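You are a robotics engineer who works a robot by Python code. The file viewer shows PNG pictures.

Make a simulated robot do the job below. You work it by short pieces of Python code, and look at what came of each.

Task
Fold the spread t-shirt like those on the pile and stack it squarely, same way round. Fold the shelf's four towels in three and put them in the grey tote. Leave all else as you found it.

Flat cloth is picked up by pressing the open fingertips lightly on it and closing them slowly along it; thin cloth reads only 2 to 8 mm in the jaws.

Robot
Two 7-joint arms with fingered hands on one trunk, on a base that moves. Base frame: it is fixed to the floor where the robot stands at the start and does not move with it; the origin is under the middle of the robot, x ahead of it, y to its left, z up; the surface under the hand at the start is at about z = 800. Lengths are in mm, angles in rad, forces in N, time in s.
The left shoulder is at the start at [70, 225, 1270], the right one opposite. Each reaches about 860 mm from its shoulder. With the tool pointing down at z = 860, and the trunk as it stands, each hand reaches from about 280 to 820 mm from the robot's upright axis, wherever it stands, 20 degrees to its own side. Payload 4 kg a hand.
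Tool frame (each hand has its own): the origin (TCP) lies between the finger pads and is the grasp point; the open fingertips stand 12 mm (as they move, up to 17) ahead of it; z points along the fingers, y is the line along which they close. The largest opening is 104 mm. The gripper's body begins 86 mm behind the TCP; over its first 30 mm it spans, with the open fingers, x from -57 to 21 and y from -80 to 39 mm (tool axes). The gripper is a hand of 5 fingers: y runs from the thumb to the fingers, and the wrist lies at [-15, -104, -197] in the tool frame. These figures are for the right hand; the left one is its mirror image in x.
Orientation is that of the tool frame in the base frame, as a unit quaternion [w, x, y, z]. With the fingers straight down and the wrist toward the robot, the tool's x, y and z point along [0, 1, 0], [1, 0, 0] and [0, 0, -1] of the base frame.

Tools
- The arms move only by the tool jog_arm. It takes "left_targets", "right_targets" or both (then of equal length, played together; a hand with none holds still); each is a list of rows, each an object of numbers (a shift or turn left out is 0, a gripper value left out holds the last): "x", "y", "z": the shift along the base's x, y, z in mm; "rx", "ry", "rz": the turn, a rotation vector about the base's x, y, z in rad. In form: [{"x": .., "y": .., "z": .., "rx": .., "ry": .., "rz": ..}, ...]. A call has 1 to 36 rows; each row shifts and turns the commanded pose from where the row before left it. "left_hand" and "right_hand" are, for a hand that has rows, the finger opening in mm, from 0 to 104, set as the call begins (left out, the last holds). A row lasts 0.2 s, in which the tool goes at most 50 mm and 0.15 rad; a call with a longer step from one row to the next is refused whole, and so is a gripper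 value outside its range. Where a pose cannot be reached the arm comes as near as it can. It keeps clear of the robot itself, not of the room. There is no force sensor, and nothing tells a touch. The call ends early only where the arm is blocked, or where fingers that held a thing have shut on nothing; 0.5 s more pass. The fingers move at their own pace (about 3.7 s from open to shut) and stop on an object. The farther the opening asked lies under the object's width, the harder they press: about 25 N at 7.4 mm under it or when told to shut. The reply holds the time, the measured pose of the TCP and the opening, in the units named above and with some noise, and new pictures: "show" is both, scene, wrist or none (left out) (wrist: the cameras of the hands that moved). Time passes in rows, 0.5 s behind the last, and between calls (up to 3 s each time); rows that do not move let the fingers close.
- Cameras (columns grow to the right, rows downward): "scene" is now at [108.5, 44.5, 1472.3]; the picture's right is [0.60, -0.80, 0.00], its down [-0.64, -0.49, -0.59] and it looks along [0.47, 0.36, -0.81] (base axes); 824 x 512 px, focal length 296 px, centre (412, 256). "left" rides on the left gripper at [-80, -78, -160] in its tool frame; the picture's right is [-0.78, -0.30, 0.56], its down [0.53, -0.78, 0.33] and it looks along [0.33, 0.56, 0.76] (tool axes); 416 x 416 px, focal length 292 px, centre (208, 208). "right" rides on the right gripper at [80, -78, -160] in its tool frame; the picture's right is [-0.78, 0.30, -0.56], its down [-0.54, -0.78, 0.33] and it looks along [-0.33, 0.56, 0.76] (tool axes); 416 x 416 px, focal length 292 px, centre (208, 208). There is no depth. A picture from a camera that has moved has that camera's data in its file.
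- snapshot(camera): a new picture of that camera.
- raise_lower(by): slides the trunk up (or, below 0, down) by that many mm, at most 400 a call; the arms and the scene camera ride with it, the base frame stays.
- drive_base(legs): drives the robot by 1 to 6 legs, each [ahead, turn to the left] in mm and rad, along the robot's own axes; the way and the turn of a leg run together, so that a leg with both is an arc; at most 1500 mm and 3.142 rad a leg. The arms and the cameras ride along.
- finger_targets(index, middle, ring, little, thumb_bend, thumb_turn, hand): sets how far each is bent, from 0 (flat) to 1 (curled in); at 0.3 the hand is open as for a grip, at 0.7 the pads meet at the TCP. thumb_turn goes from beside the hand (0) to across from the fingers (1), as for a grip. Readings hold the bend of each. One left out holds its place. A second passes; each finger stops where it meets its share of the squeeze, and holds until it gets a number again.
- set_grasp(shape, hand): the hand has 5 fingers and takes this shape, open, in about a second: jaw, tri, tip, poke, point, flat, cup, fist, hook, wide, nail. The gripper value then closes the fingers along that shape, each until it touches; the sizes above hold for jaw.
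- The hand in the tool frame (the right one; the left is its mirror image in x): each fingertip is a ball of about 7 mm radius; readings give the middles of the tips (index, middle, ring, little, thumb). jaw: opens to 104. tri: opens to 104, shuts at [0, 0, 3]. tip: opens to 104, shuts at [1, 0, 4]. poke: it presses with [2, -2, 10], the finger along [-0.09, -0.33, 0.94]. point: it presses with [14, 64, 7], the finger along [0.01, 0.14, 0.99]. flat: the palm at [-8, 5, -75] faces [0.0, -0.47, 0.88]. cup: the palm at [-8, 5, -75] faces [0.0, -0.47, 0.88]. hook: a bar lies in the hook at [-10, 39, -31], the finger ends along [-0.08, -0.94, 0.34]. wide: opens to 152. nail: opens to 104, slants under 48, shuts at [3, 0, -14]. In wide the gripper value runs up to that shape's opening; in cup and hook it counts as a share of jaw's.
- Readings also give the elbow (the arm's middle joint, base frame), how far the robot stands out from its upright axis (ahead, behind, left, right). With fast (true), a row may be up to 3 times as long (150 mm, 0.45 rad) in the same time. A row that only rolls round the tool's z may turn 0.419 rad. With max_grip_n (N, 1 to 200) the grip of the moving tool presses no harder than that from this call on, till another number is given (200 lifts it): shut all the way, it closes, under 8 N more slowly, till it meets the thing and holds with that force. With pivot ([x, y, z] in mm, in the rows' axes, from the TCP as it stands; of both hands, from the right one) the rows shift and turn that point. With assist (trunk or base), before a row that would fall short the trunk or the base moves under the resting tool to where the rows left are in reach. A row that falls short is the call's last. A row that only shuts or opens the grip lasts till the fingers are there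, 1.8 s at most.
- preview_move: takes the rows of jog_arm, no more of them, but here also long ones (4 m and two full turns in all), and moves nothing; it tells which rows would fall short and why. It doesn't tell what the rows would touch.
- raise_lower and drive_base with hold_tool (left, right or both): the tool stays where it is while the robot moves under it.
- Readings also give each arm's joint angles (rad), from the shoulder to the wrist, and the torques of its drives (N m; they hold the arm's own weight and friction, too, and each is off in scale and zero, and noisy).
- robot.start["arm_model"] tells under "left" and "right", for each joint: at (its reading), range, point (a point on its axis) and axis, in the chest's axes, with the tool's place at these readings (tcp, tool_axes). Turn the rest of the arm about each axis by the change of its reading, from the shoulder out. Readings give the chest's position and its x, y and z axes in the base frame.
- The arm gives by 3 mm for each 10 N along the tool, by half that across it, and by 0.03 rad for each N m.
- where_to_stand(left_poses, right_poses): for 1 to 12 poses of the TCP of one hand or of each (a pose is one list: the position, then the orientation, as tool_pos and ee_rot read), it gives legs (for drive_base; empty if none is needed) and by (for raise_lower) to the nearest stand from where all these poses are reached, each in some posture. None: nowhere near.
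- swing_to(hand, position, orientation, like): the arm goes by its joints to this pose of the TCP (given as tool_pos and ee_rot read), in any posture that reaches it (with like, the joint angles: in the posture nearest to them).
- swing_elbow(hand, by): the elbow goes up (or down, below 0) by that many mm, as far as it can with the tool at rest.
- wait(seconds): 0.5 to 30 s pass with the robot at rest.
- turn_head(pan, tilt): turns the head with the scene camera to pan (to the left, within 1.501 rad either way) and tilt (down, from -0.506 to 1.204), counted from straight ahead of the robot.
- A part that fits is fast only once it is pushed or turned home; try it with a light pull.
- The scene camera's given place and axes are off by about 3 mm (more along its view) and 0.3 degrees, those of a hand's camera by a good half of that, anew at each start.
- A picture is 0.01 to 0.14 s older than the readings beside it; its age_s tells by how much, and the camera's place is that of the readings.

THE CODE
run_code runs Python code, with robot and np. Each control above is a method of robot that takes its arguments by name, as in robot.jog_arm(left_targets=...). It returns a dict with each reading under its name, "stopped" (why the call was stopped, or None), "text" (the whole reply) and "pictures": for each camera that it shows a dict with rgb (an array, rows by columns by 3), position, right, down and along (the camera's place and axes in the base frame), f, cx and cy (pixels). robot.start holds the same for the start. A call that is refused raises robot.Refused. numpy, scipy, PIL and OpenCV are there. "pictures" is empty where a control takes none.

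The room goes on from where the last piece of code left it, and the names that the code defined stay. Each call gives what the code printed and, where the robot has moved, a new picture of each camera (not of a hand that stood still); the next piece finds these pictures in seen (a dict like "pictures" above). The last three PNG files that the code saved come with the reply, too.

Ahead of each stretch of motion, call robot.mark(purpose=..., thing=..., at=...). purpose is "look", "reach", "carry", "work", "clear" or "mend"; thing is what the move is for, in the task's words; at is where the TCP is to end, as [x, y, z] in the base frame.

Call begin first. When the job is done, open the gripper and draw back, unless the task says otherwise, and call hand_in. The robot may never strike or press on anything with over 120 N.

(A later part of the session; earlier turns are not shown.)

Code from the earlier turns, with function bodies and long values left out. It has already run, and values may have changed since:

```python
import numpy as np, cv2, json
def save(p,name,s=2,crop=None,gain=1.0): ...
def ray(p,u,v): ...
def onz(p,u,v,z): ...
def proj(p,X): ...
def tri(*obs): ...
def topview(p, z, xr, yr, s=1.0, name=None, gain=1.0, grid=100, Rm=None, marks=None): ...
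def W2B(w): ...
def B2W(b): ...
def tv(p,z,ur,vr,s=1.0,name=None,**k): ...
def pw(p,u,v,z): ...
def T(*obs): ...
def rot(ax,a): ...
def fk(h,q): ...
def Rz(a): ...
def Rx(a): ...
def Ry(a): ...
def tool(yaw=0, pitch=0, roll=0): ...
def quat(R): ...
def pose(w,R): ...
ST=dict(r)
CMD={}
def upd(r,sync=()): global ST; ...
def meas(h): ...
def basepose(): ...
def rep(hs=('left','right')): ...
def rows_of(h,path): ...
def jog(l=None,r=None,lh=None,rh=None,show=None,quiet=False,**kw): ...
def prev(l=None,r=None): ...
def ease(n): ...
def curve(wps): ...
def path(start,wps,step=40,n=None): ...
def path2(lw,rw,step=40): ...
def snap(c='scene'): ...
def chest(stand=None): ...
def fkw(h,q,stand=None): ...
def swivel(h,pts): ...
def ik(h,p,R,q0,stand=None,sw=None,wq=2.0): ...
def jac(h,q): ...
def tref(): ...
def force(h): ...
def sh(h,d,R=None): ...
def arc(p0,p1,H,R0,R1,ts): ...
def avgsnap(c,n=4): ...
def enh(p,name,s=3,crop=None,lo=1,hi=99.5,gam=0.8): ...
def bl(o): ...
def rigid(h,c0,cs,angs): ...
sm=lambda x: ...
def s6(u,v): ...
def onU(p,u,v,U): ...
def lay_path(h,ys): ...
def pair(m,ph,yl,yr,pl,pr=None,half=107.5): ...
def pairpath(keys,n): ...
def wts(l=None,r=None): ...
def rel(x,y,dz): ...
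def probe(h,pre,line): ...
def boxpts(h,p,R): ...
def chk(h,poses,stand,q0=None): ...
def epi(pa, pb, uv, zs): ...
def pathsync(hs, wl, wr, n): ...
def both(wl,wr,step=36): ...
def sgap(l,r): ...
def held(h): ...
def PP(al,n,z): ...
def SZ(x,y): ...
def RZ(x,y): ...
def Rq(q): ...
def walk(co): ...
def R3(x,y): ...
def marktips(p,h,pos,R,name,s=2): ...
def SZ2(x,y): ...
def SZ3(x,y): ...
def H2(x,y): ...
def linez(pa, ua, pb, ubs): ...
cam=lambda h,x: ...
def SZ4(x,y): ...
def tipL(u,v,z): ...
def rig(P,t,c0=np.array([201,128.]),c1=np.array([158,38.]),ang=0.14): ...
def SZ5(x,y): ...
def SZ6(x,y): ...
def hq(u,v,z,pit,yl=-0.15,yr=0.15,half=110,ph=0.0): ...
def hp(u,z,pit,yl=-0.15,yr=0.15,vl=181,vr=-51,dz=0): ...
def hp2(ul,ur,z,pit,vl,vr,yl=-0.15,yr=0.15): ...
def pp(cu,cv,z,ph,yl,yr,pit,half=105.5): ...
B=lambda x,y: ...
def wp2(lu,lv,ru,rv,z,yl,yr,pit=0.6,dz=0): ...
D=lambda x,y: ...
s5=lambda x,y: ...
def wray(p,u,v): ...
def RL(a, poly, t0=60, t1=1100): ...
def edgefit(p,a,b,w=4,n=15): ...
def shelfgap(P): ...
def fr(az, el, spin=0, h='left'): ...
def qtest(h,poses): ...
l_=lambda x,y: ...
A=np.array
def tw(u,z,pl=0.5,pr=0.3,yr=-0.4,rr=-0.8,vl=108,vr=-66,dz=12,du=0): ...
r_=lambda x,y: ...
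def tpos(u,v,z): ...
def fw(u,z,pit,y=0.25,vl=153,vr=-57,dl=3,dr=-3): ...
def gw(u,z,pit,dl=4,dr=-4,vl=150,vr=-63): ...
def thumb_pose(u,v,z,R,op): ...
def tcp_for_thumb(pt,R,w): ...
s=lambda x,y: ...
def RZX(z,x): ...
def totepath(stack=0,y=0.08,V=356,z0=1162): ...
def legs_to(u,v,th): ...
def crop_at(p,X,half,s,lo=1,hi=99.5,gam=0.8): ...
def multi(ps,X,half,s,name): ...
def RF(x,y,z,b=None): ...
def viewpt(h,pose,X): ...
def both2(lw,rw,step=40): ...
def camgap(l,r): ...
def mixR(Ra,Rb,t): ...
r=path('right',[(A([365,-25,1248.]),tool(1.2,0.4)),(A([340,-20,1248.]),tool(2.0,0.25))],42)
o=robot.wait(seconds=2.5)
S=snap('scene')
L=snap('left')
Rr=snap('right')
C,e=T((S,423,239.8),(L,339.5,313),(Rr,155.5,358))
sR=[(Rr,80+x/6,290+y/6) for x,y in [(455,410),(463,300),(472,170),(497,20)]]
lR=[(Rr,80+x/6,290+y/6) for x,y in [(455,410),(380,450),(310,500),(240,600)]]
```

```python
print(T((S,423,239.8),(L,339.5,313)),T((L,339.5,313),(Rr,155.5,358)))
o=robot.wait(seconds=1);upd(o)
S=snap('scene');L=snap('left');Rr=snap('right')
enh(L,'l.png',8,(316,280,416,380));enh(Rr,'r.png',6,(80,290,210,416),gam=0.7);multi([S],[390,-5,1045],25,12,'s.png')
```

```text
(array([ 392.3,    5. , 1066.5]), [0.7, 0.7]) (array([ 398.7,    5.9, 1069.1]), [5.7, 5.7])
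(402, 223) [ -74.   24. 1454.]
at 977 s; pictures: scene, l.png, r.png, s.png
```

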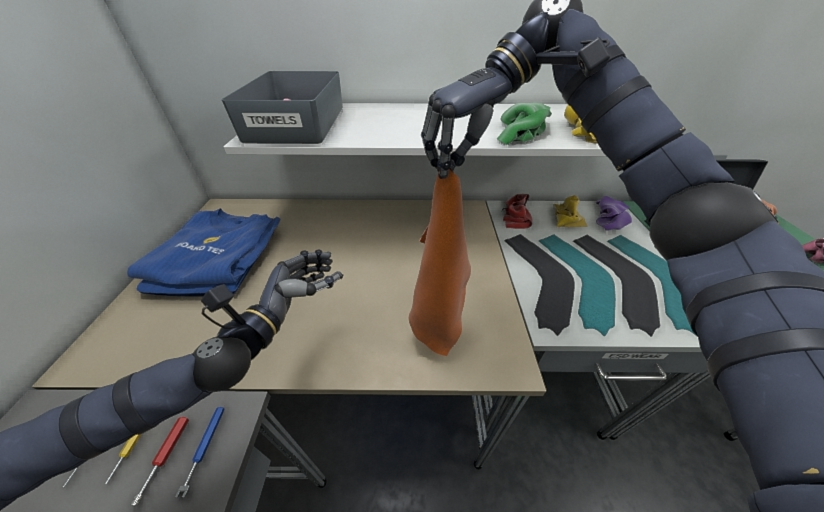

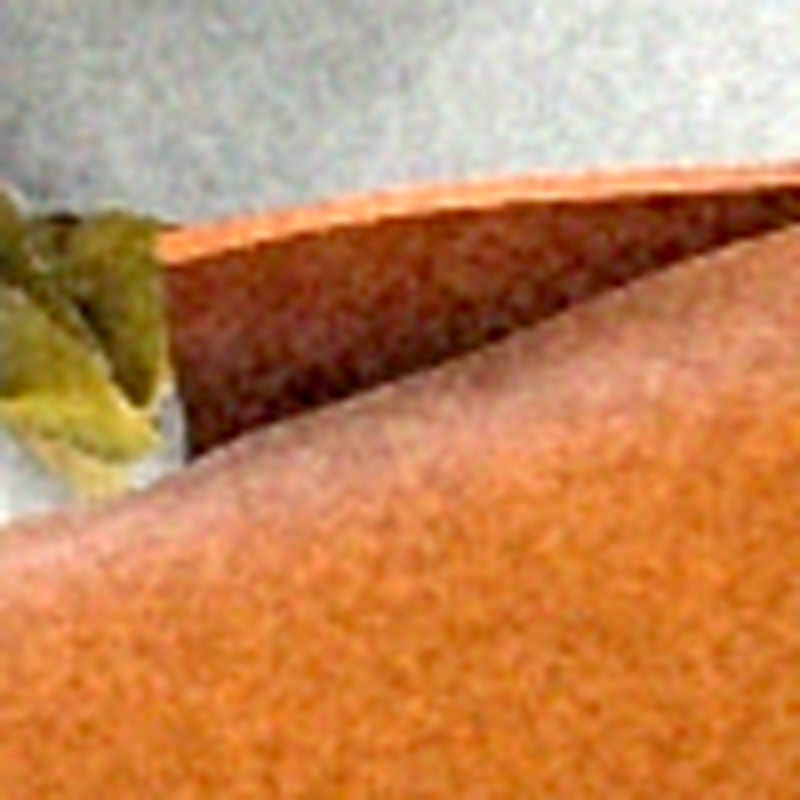

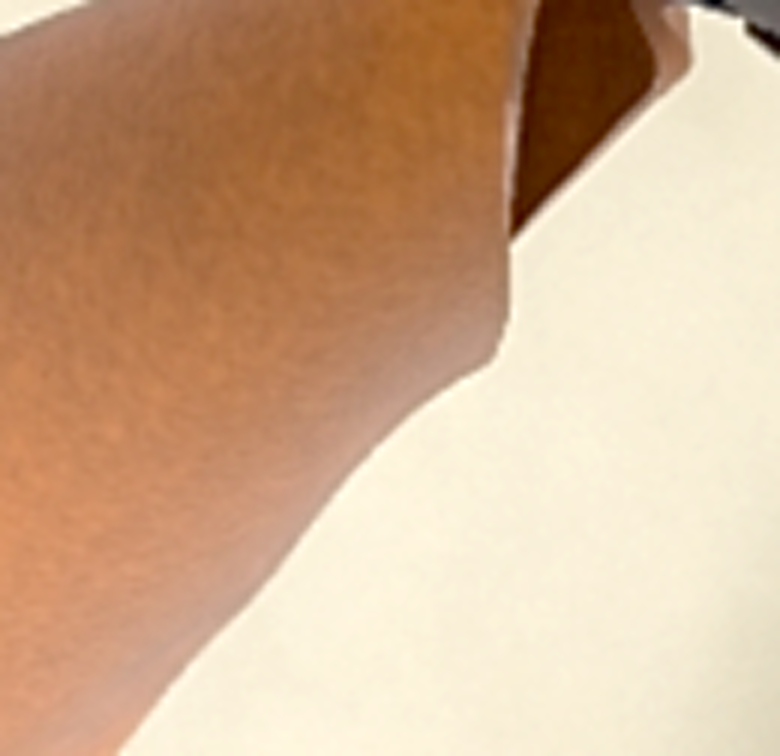

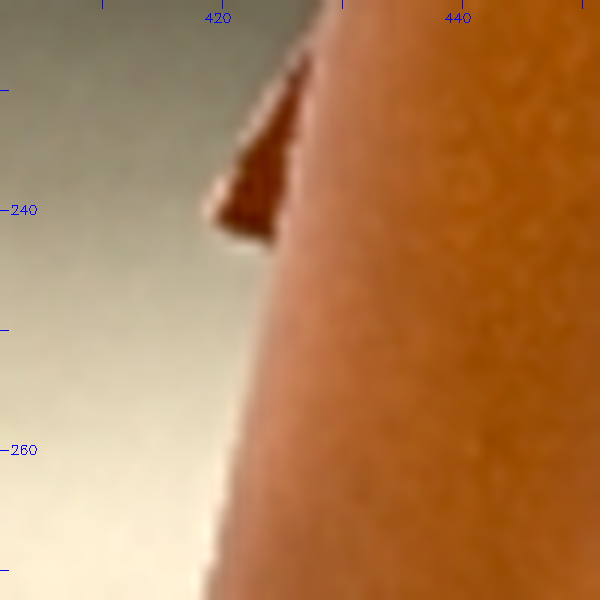

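```python
print(T((S,419,240.3),(L,335.8,310.5)))
Rg=fr(-1.65,0.15,0,'left');G=A([390,-12,1080.])
l=path('left',[(G-Rg[:,2]*75,Rg)],30)
print(len(l),qtest('left',l))
o=prev(l,None)
if 'every row' in o['text']:
    jog(l,None,lh=32)
    S=snap('scene');L=snap('left');Rr=snap('right')
    enh(L,'l.png',4,(180,170,416,400));enh(Rr,'r.png',4,(60,220,280,416),gam=0.7);multi([S],[390,15,1065],35,10,'s.png')
```

```text
(array([ 390.2,   13. , 1066.7]), [0.5, 0.5])
8 (0.0, array([ 1.21,  0.82, -1.47,  1.64, -0.14,  0.18,  2.92]))
every row is in reach
left fingertips at the last pose, as now bent (base frame): [[368.0, 215.0, 1096.0], [367.0, 218.0, 1080.0], [365.0, 224.0, 1063.0], [363.0, 238.0, 1050.0], [315.0, 200.0, 1091.0]]
t 979.0 stop None base [-2.0706e+02  2.2400e+01  1.0000e-02] chest z 1239.4
  left [ 395.6   63.4 1091.2] err [-0.3  1.5 -0. ] [-0.    -0.002  0.   ] w 33.3 elb [  88.  478. 1170.] q [ 1.28  0.82 -1.57  1.64  0.19  0.18  2.61] tq [14.3  2.1  8.2  1.9  0.1  0.3 -0.1]
(383, 207) [ -74.   24. 1456.]
at 980 s; pictures: scene, left, l.png, r.png, s.png
```

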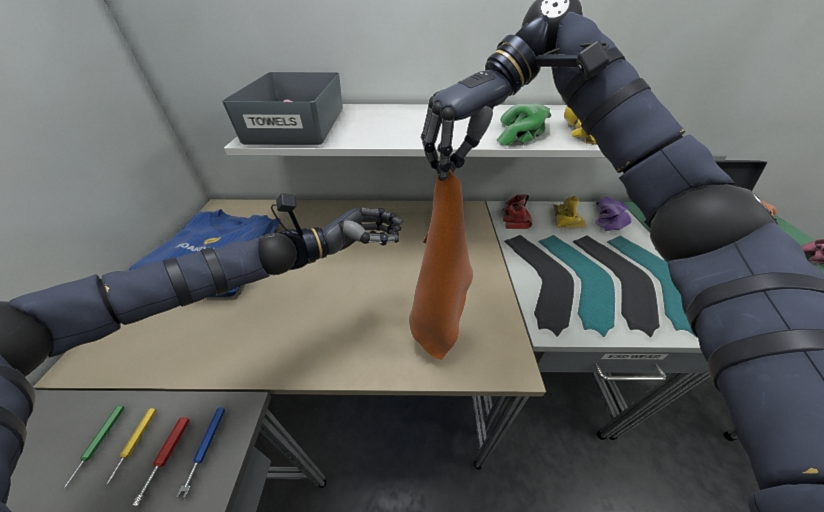

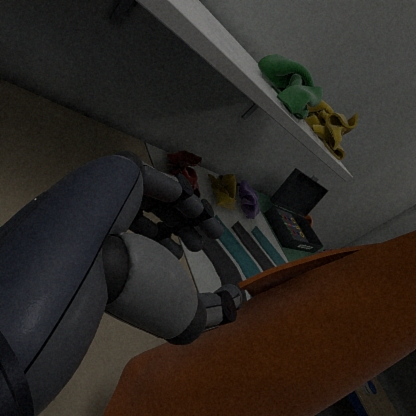

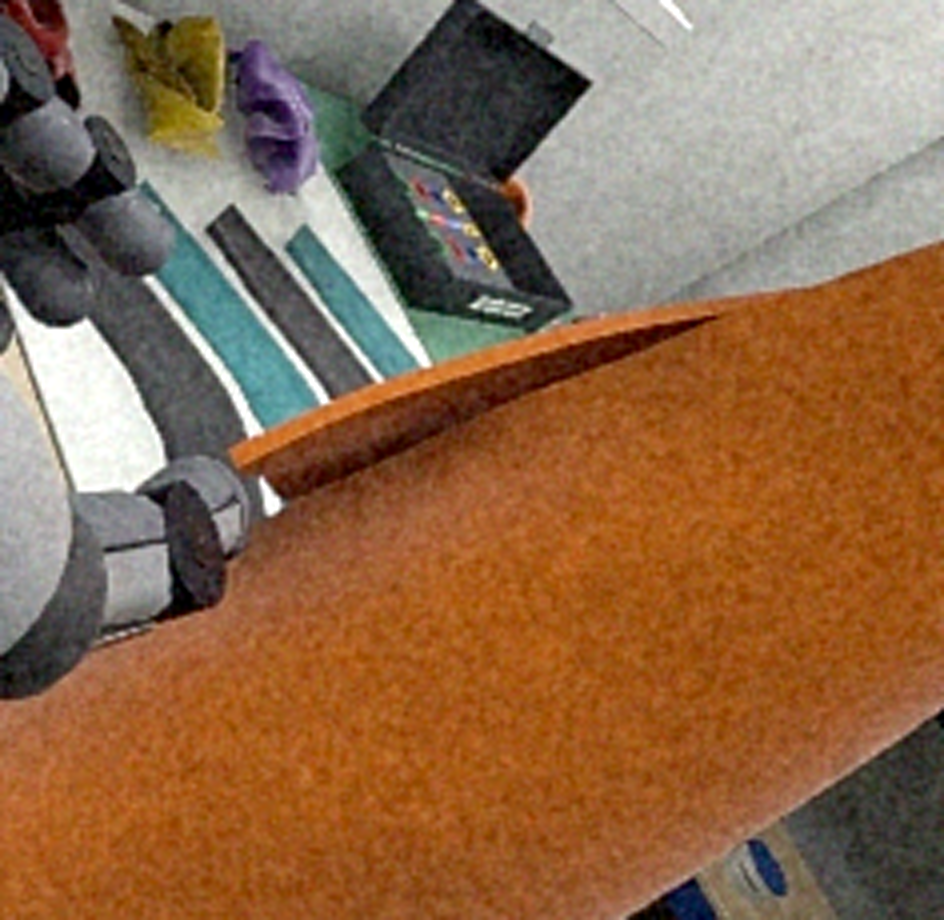

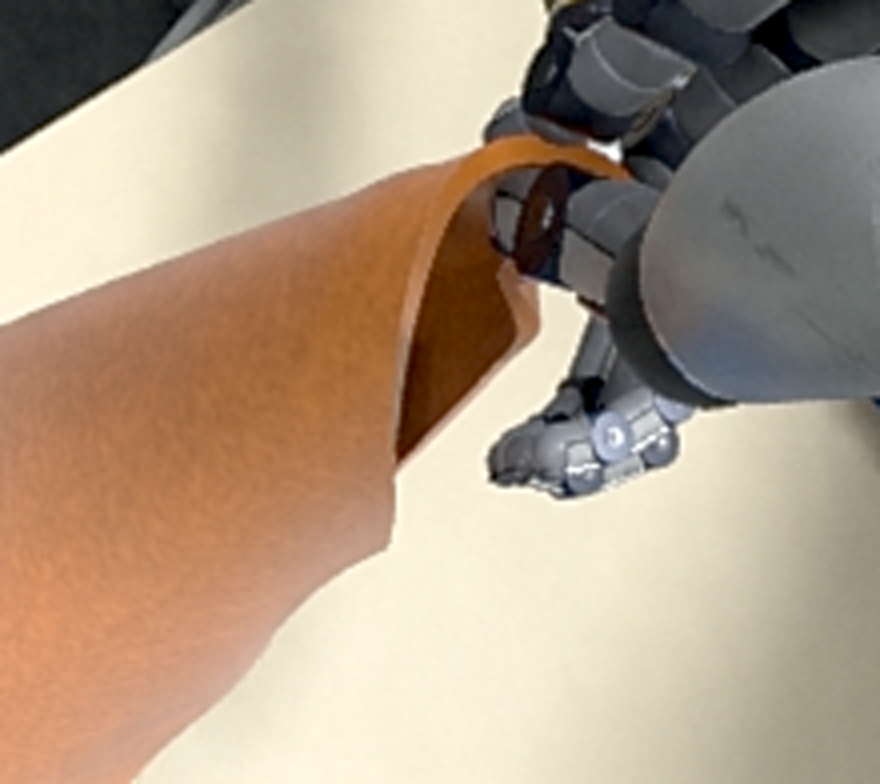

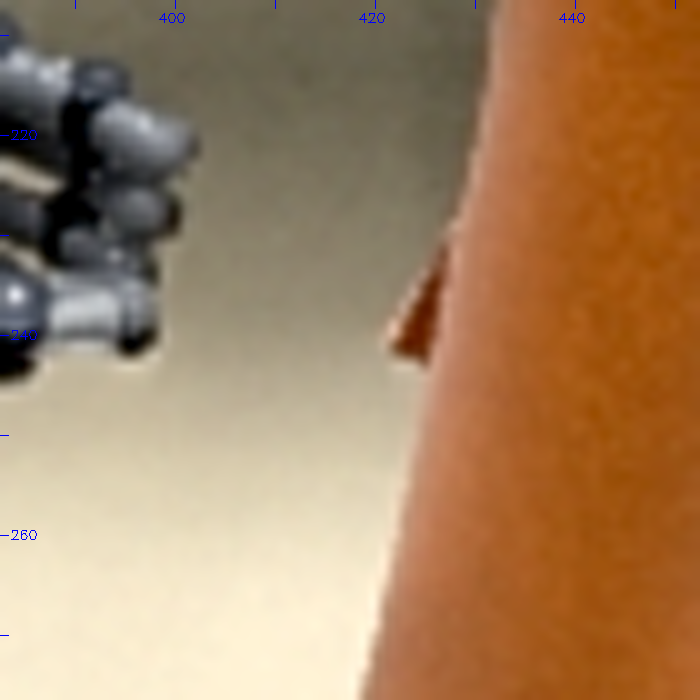

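```python
C,e=T((S,422,241),(L,238,284));print(C,e)
sS=[(S,422,241),(S,428,229),(S,433,215),(S,438,200)]
print([RL((L,180+x/4,170+y/4),sS,150,400) for x,y in [(320,415),(420,375),(560,335)]])
for x,y in [(270,515),(400,455),(500,405),(150,620)]:
    o_,d=wray(L,180+x/4,170+y/4)
    print([(o_+d*(V_-o_[1])/d[1]).round() for V_ in (20,0,-20)])
print(cam('left',CMD['left']).round())
```

```text
[ 391.     6.9 1066.7] [0.3, 0.3]
[(array([ 391.,    0., 1086.]), 0.0), (array([ 388.,   -6., 1107.]), 0.0), (array([ 382.,  -11., 1134.]), 0.0)]
[array([ 374.,   20., 1077.]), array([ 379.,    0., 1065.]), array([ 383.,  -20., 1054.])]
[array([ 371.,   20., 1107.]), array([ 376.,    0., 1098.]), array([ 380.,  -20., 1089.])]
[array([ 370.,   20., 1127.]), array([ 374.,    0., 1120.]), array([ 379.,  -20., 1114.])]
[array([ 368.,   20., 1042.]), array([ 372.,    0., 1026.]), array([ 376.,  -20., 1011.])]
[ 330.  214. 1194.]
at 980 s; pictures: none, as the robot has not moved
```

```python
Rg=fr(-1.7,0.15,0,'left');G=A([404,-19,1080.])
l=path('left',[(A([403,30,1086.]),Rg),(G,Rg)],16)
o=prev(l,None)
if 'every row' in o['text']:
    jog(l,None,lh=26)
    S=snap('scene');L=snap('left');Rr=snap('right')
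    enh(L,'l.png',4,(130,150,366,380));enh(Rr,'r.png',4,(60,220,280,416),gam=0.7);multi([S],[390,15,1065],35,10,'s.png')
```

```text
every row is in reach
left fingertips at the last pose, as now bent (base frame): [[403.0, 142.0, 1085.0], [402.0, 144.0, 1068.0], [400.0, 150.0, 1052.0], [399.0, 165.0, 1039.0], [357.0, 131.0, 1079.0]]
t 981.2 stop None base [-2.0697e+02  2.2360e+01  1.0000e-02] chest z 1239.4
  left [ 404.1  -18.4 1079.5] err [ 0.1  0.6 -0.5] [ 0.    -0.001  0.003] w 26.6 elb [ 128.  424. 1153.] q [ 1.26  0.61 -1.56  1.53  0.2   0.13  2.58] tq [16.4  1.2  7.7  2.2  0.1  0.4 -0. ]
(383, 207) [ -74.   24. 1456.]
at 982 s; pictures: scene, left, l.png, r.png, s.png
```

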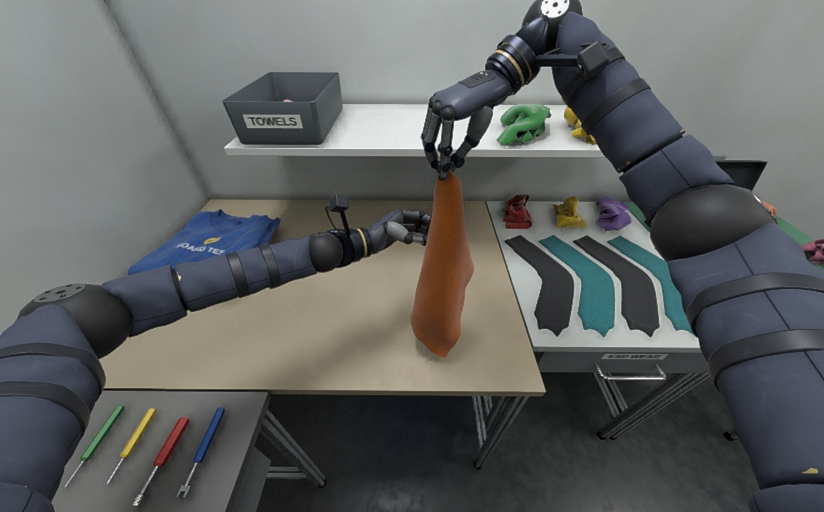

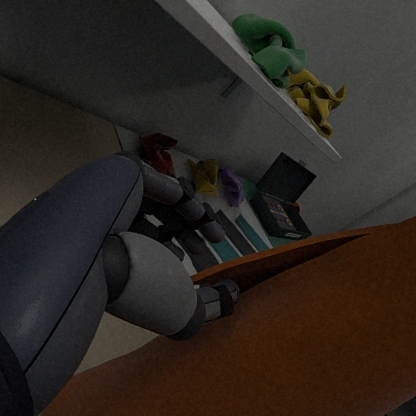

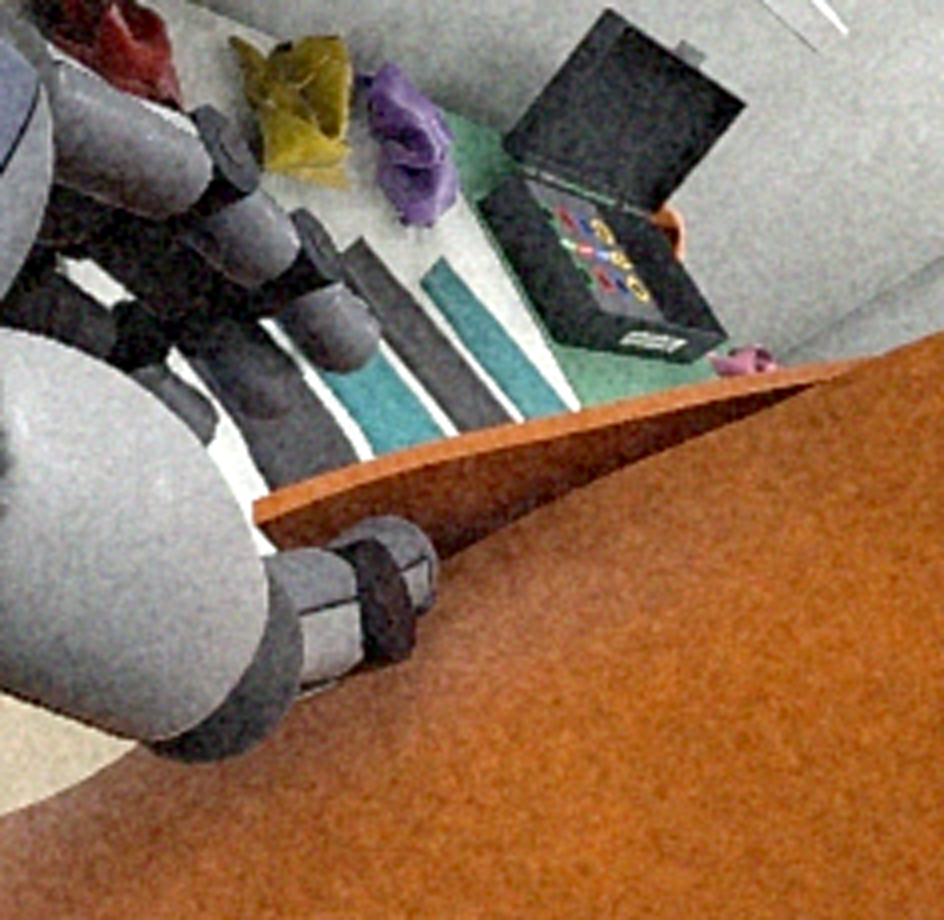

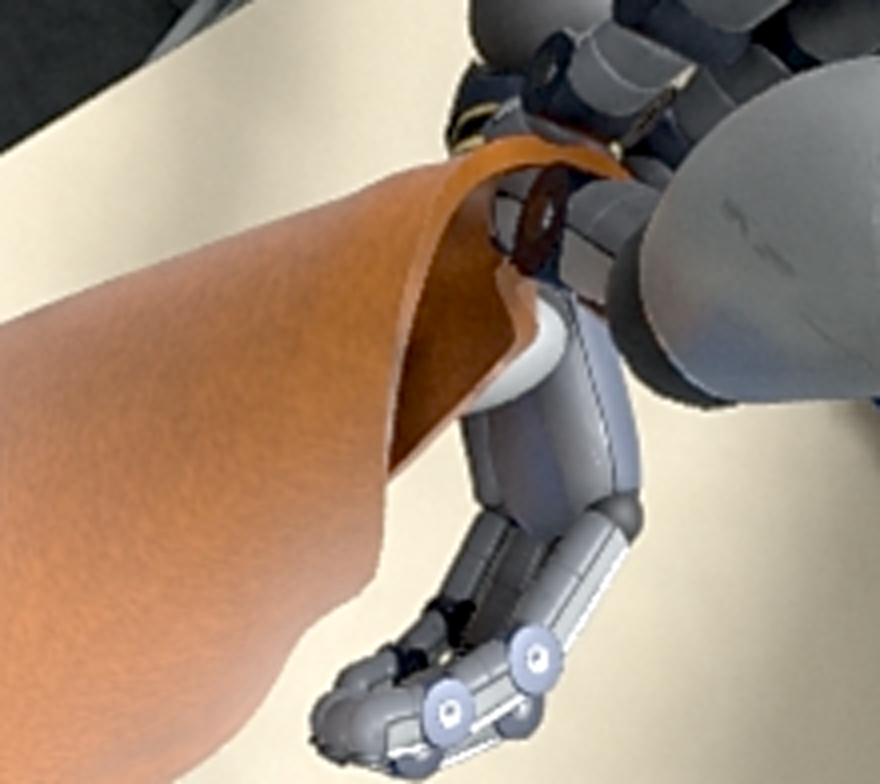

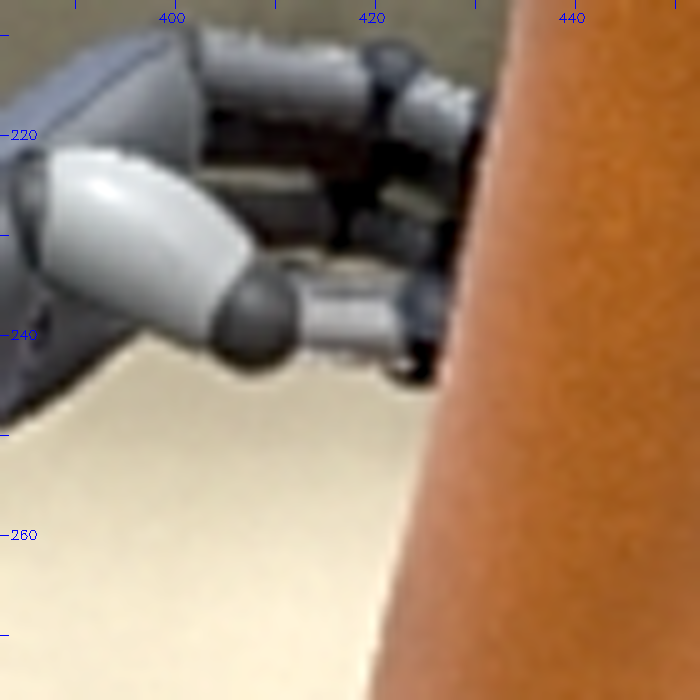

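```python
jog([CMD['left']]*2,None,lh=0)
print(ST['left_fingertips'],held('left'))
R0=CMD['left'][1];R1=tool(-0.3,0.5)
rw=[(A([335,-30,1235.]),tool(2.35,0.15)),(A([328,-45,1212.]),tool(2.7,0.0)),(A([320,-55,1190.]),tool(3.0,-0.15))]
lw=[(rw[0][0]+A([60,65,-150]),mixR(R0,R1,0.3)),(rw[1][0]+A([50,135,-92]),mixR(R0,R1,0.65)),(rw[2][0]+A([25,166,0]),R1)]
l,r=both(lw,rw,36)
print(len(l),qtest('left',l),qtest('right',r),camgap(l,r),[round(np.linalg.norm(a[0]-b_[0])) for a,b_ in zip(l,r)])
o=prev(l,r)
if 'every row' in o['text'] and held('left'):
    robot.mark(purpose='work',thing='orange towel',at=list(W2B([345,111,1190])))
    jog(l,r)
    o=robot.wait(seconds=1);upd(o);print(held('left'),held('right'))
    S=snap('scene');L=snap('left');Rr=snap('right');save(S,'s.png',4,(280,120,560,400));enh(L,'l.png',2);enh(Rr,'r.png',2,gam=0.7)
```

```text
t 987.6 stop None base [-2.0697e+02  2.2360e+01  1.0000e-02] chest z 1239.4
  left [ 404.   -18.1 1079.9] err [ 0.   0.9 -0.1] [ 0.    -0.001  0.003] w 0.0 elb [ 128.  424. 1153.] q [ 1.26  0.61 -1.56  1.53  0.2   0.13  2.58] tq [16.2  0.9  7.2  1.8  0.1  0.5  0. ]
[[-6.6, 1.6, 3.8], [8.9, -0.1, 4.2], [27.6, -1.0, 1.6], [43.2, 2.4, -12.1], [-1.7, -8.3, 2.4]] True
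12 (0.0, array([ 2.63,  0.45, -2.55,  2.2 ,  0.54, -0.64,  2.13])) (0.0, array([ 1.93,  0.24, -1.69,  1.05,  2.32, -1.98, -2.07])) 291 [179, 177, 175, 174, 173, 172, 172, 170, 168, 167, 167, 168]
every row is in reach
left fingertips at the last pose, as now bent (base frame): [[279.0, 230.0, 1187.0], [276.0, 246.0, 1186.0], [271.0, 265.0, 1188.0], [266.0, 279.0, 1201.0], [269.0, 235.0, 1183.0]]
right fingertips at the last pose, as now bent (base frame): [[315.0, 66.0, 1183.0], [315.0, 86.0, 1187.0], [309.0, 101.0, 1189.0], [301.0, 115.0, 1200.0], [322.0, 74.0, 1187.0]]
t 991.5 stop None base [-2.0697e+02  2.2360e+01  1.0000e-02] chest z 1239.4
  left [ 344.6  112.3 1189.5] err [-0.4  1.3 -0.5] [-0.003 -0.002  0.006] w 0.0 elb [  46.  436. 1438.] q [ 2.44  0.65 -2.3   2.21  0.67 -0.8   1.8 ] tq [11.  -1.3  5.1 -3.9 -0.9 -0.4 -0.1]
  right [ 320.7  -54.8 1188.8] err [ 0.7  0.2 -1.2] [ 0.001  0.001 -0.   ] w 0.0 elb [ 171. -260. 1353.] q [ 1.94  0.24 -1.71  1.04  2.34 -1.97 -2.08] tq [13.5  0.1  6.  -1.3  0.2 -0.5  0. ]
True True
at 993 s; pictures: scene, right, left, s.png, l.png, r.png
```

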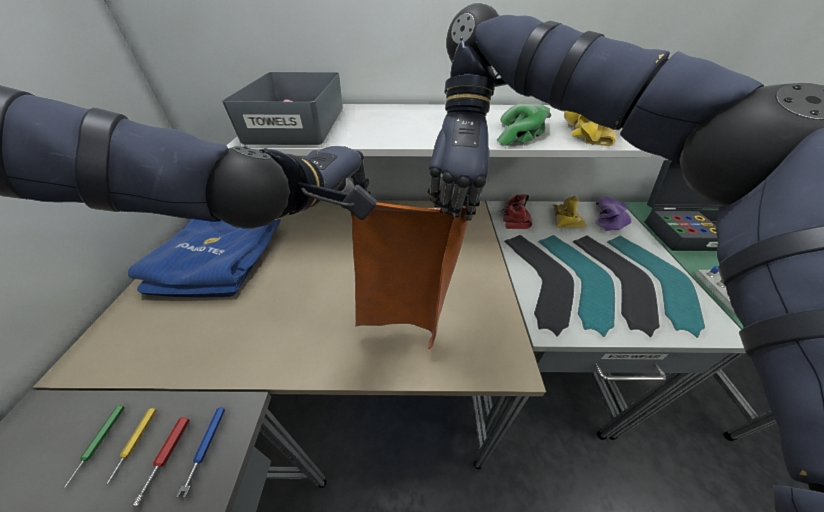

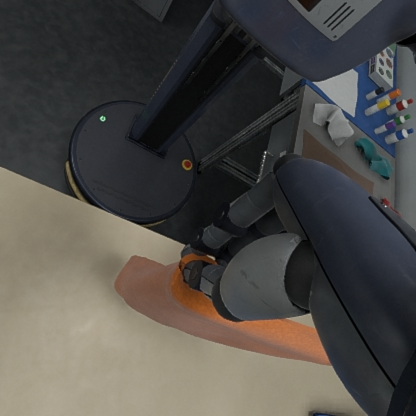

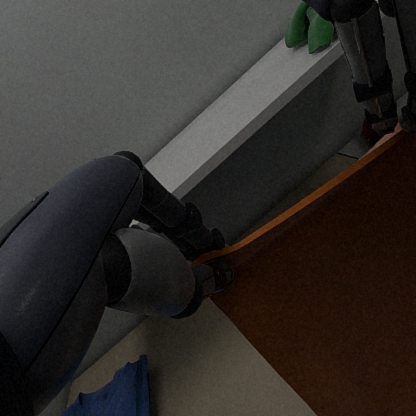

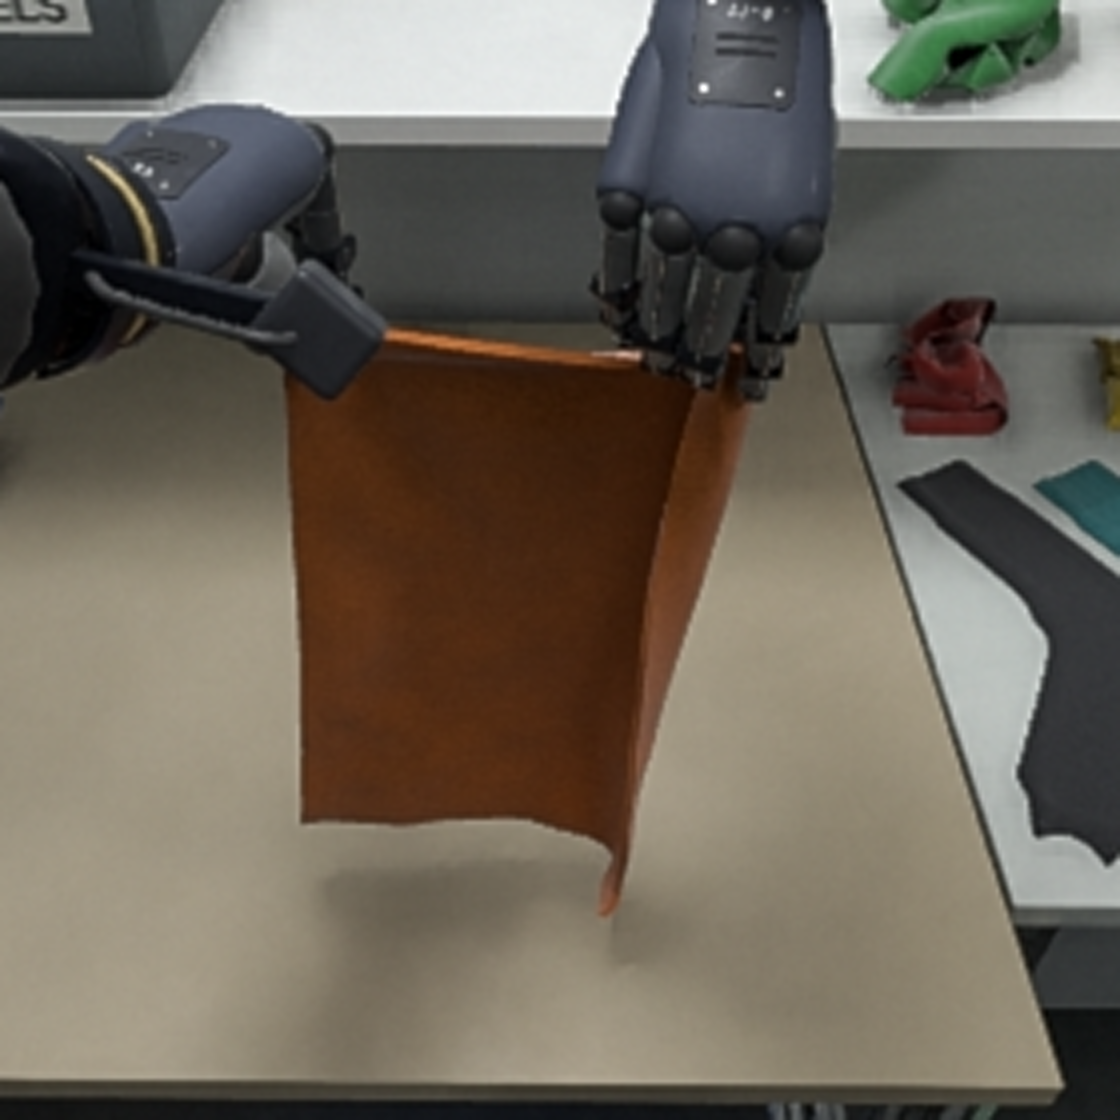

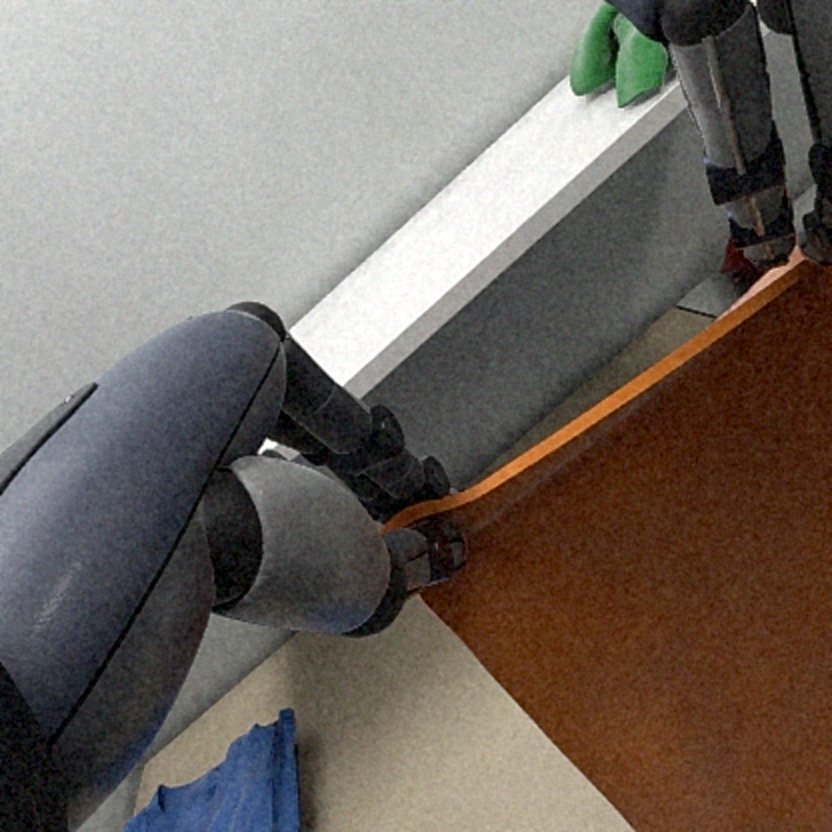

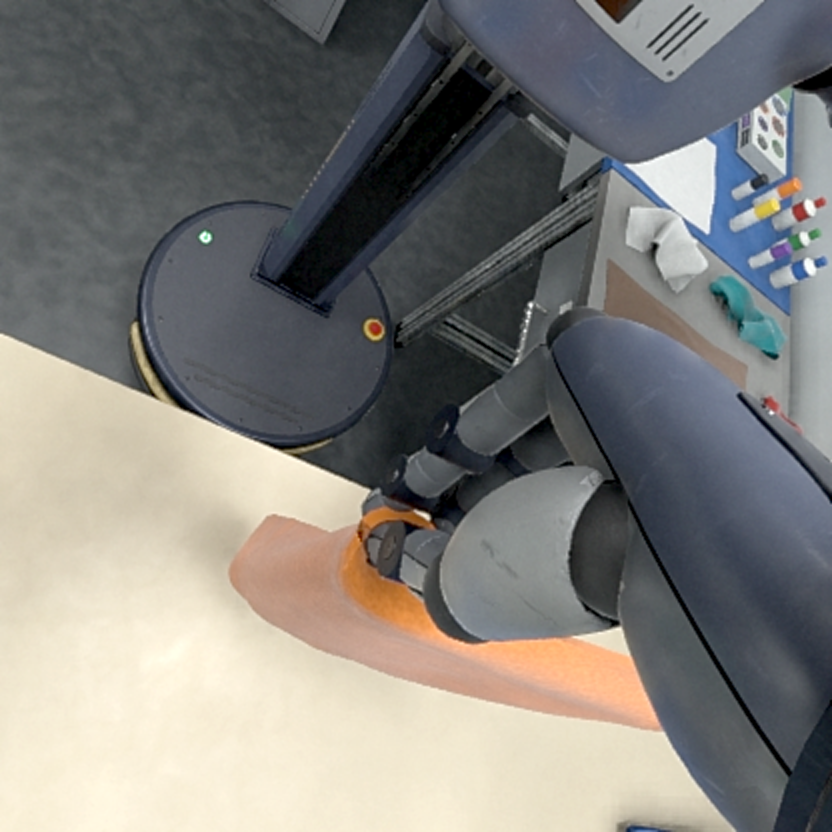

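```python
robot.mark(purpose='work',thing='orange towel',at=list(W2B([488,147,838])))
pts=[(265,1186,0.25,-0.15),(190,1150,0.0,-0.15),(184,1078,-0.1,-0.2),(230,1045,-0.1,-0.3),(300,985,-0.1,-0.45),(380,920,-0.1,-0.6),(445,868,-0.1,-0.72)]
lw=[(A([u,(130 if i==0 else 147),z],float),tool(-0.25,pl_)) for i,(u,z,pl_,pr_) in enumerate(pts)]
rw=[(A([u-(22 if i<3 else 15),(130 if i==0 else 147)-168,z],float),tool(3.0,pr_)) for i,(u,z,pl_,pr_) in enumerate(pts)]
l,r=both(lw,rw,28)
print(len(l),qtest('left',l),qtest('right',r),camgap(l,r))
o=prev(l,r)
```

```text
25 (0.0, array([ 1.74,  0.27, -2.48,  1.29,  1.44, -0.41,  1.02])) (0.0, array([ 1.52,  0.09, -2.05,  1.04,  1.71, -1.1 , -2.05])) 179
every row is in reach
left fingertips at the last pose, as now bent (base frame): [[356.0, 302.0, 864.0], [351.0, 318.0, 864.0], [348.0, 336.0, 867.0], [350.0, 352.0, 880.0], [345.0, 307.0, 866.0]]
right fingertips at the last pose, as now bent (base frame): [[405.0, 141.0, 860.0], [404.0, 160.0, 867.0], [397.0, 175.0, 867.0], [384.0, 187.0, 875.0], [410.0, 147.0, 869.0]]
at 995 s; pictures: scene
```

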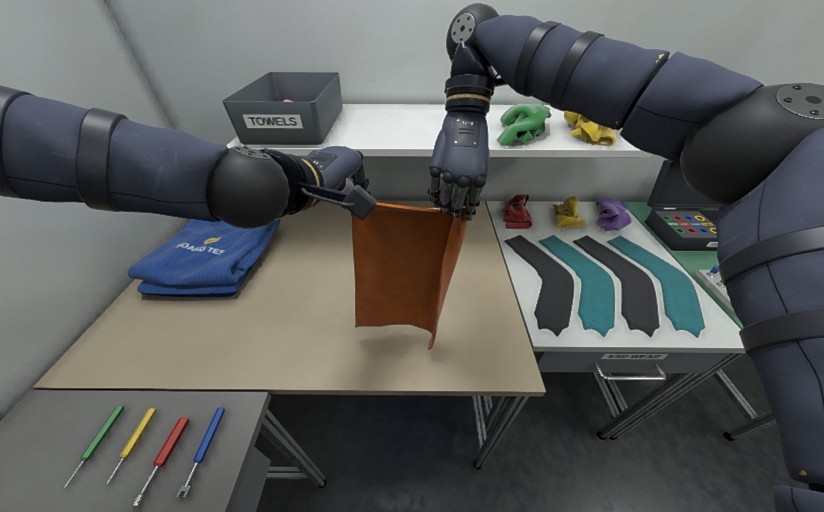

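```python
jog(l,r);print(held('left'),held('right'))
S=snap('scene');L=snap('left');Rr=snap('right');save(S,'s.png',4,(280,200,560,440));enh(L,'l.png',2);enh(Rr,'r.png',2,gam=0.7)
```

```text
t 1000.5 stop None base [-2.0697e+02  2.2360e+01  1.0000e-02] chest z 1239.2
  left [444.8 146.8 868. ] err [-0.2 -0.2  0. ] [-0.007  0.003  0.005] w 0.0 elb [ 169.  368. 1226.] q [ 1.56  0.42 -2.11  1.29  1.24 -0.63  0.92] tq [18.1  1.4  5.4 -1.5 -0.5  0.1 -0. ]
  right [430.4 -21.3 866.4] err [ 0.4 -0.3 -1.6] [0.001 0.003 0.   ] w 0.0 elb [ 194. -212. 1211.] q [ 1.51  0.09 -2.04  1.03  1.7  -1.1  -2.05] tq [14.3 -0.1  6.  -1.2 -0.2 -0.3 -0. ]
True True
at 1001 s; pictures: scene, right, left, s.png, l.png, r.png
```

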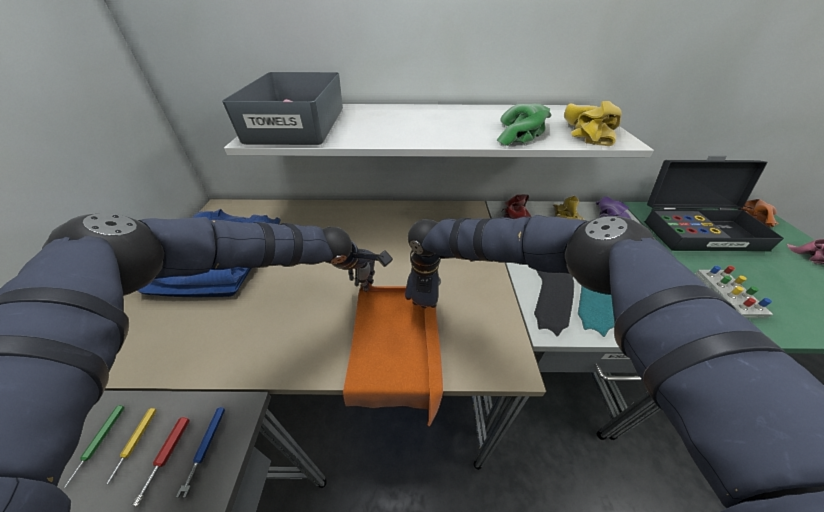

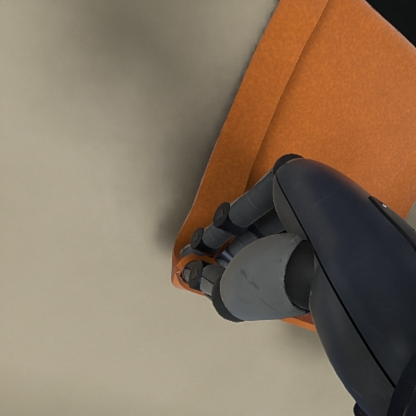

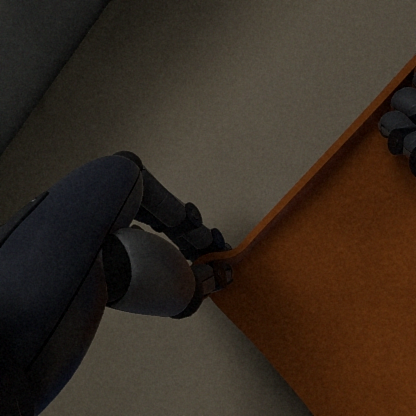

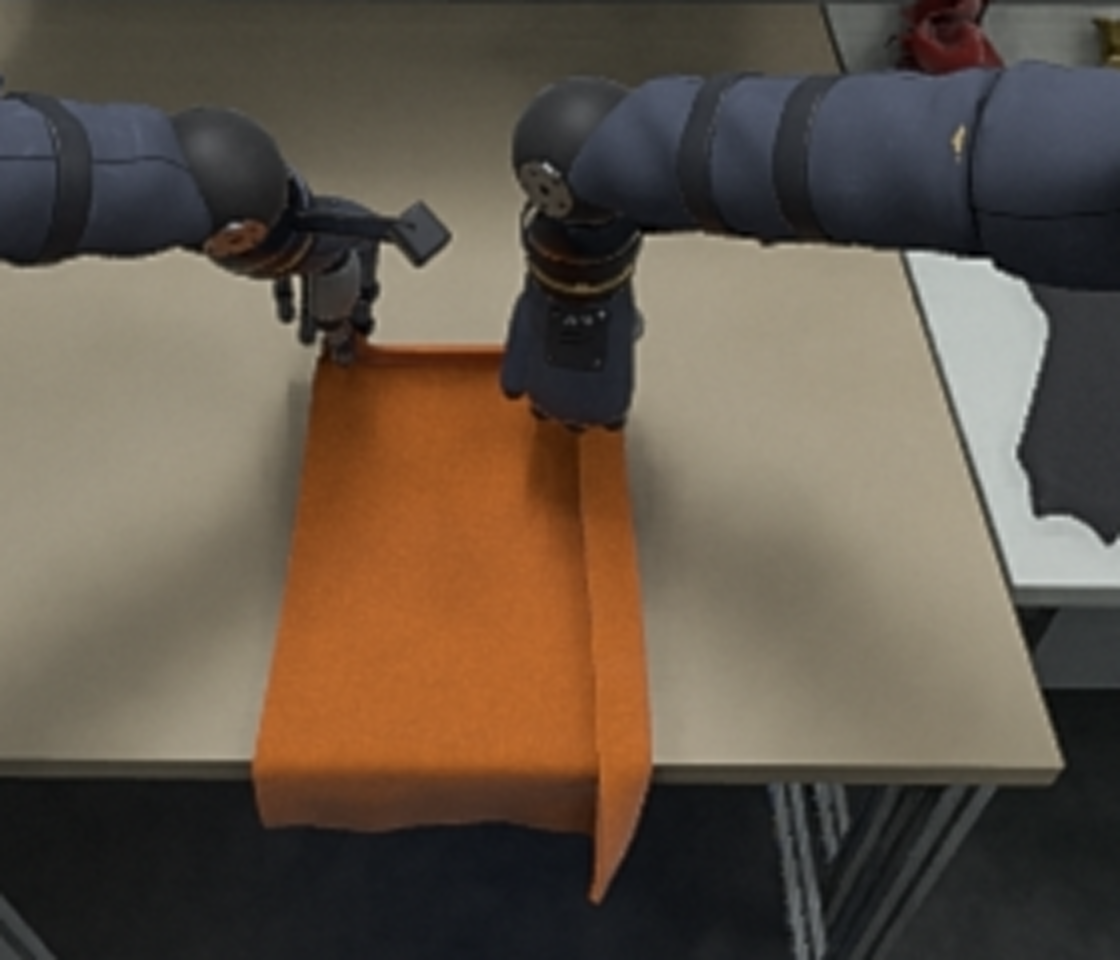

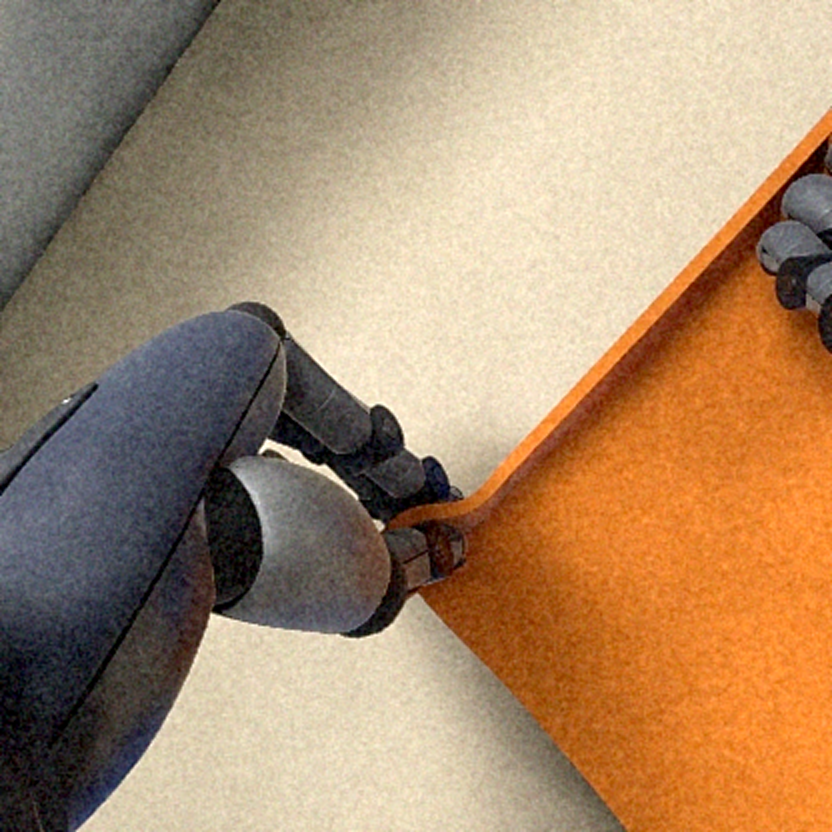

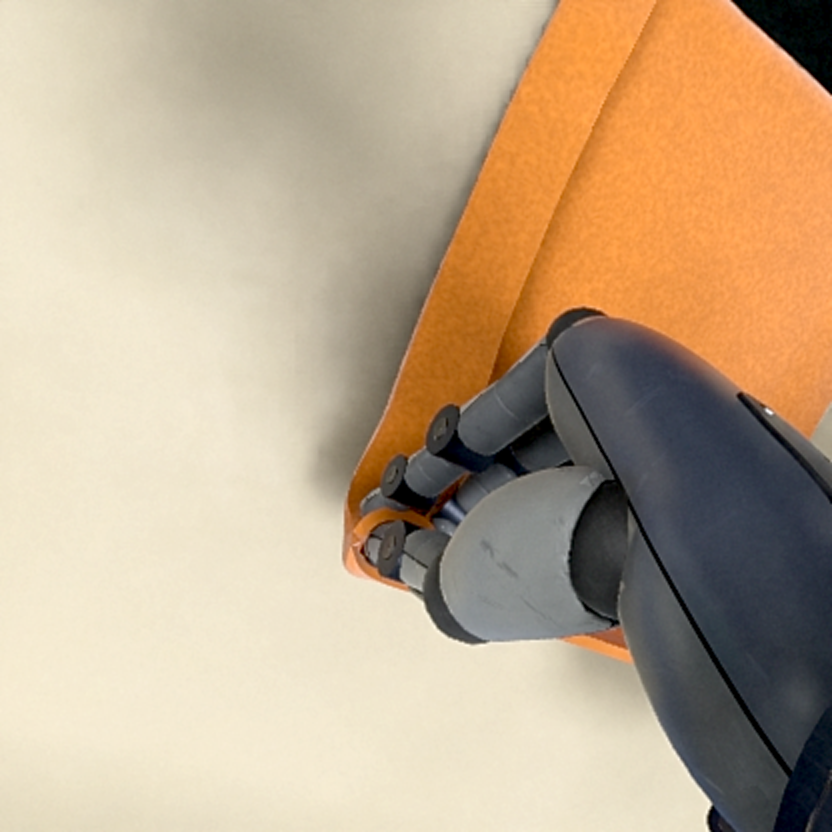

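```python
for uv in [(346.5,406.5),(380,406.5),(425,408)]: print([onU(S,*uv,U_) for U_ in (195,180,165)])
print(pw(S,344,392,803),pw(S,442.5,392,808),pw(S,429,392,812))
```

```text
[array([195. , 180.9, 719.2]), array([180. , 172.2, 760.3]), array([165. , 163.4, 801.5])]
[array([195. , 101.5, 720.7]), array([180. ,  97.2, 761.8]), array([165. ,  92.9, 802.9])]
[array([195. ,  -4.9, 713.6]), array([180. ,  -3.3, 755.1]), array([165. ,  -1.6, 796.5])]
[194.2 173.6 803. ] [193.7 -39.7 808. ] [191.9 -10.4 812. ]
at 1001 s; pictures: none, as the robot has not moved
```

```python
l,r=both([(A([477,147,838.]),tool(-0.25,-0.1))],[(A([463,-21,840.]),tool(3.0,-0.78))],16)
o=prev(l,r)
if 'every row' in o['text']:
    jog(l,r,quiet=True)
    robot.mark(purpose='clear',thing='orange towel',at=list(W2B([440,-125,900])))
    jog(None,[CMD['right']],rh=22,quiet=True)
    r=path('right',[(A([462,-65,843.]),tool(2.95,-0.78)),(A([455,-105,858.]),tool(2.85,-0.72)),(A([435,-130,905.]),tool(2.6,-0.55))],20)
    o=prev(None,r)
    jog(None,r)
    S=snap('scene');L=snap('left');Rr=snap('right');save(S,'s.png',4,(280,200,560,440));enh(L,'l.png',2);enh(Rr,'r.png',2,gam=0.7)
```

```text
every row is in reach
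left fingertips at the last pose, as now bent (base frame): [[386.0, 315.0, 834.0], [382.0, 329.0, 834.0], [377.0, 349.0, 837.0], [379.0, 364.0, 850.0], [375.0, 319.0, 836.0]]
right fingertips at the last pose, as now bent (base frame): [[436.0, 154.0, 832.0], [434.0, 173.0, 839.0], [427.0, 188.0, 839.0], [414.0, 200.0, 846.0], [440.0, 160.0, 841.0]]
every row is in reach
right fingertips at the last pose, as now bent (base frame): [[438.0, 45.0, 894.0], [443.0, 62.0, 897.0], [442.0, 78.0, 895.0], [436.0, 95.0, 905.0], [447.0, 48.0, 906.0]]
t 1007.1 stop None base [-2.0697e+02  2.2360e+01  1.0000e-02] chest z 1239.0
  right [ 435.5 -130.1  903.1] err [ 0.5 -0.1 -1.9] [ 0.005 -0.001 -0.   ] w 20.2 elb [ 186. -276. 1223.] q [ 1.54  0.29 -1.95  0.98  1.87 -1.27 -1.97] tq [14.4 -0.2  6.1 -1.2  0.  -0.1 -0.1]
at 1008 s; pictures: scene, right, left, s.png, l.png, r.png
```

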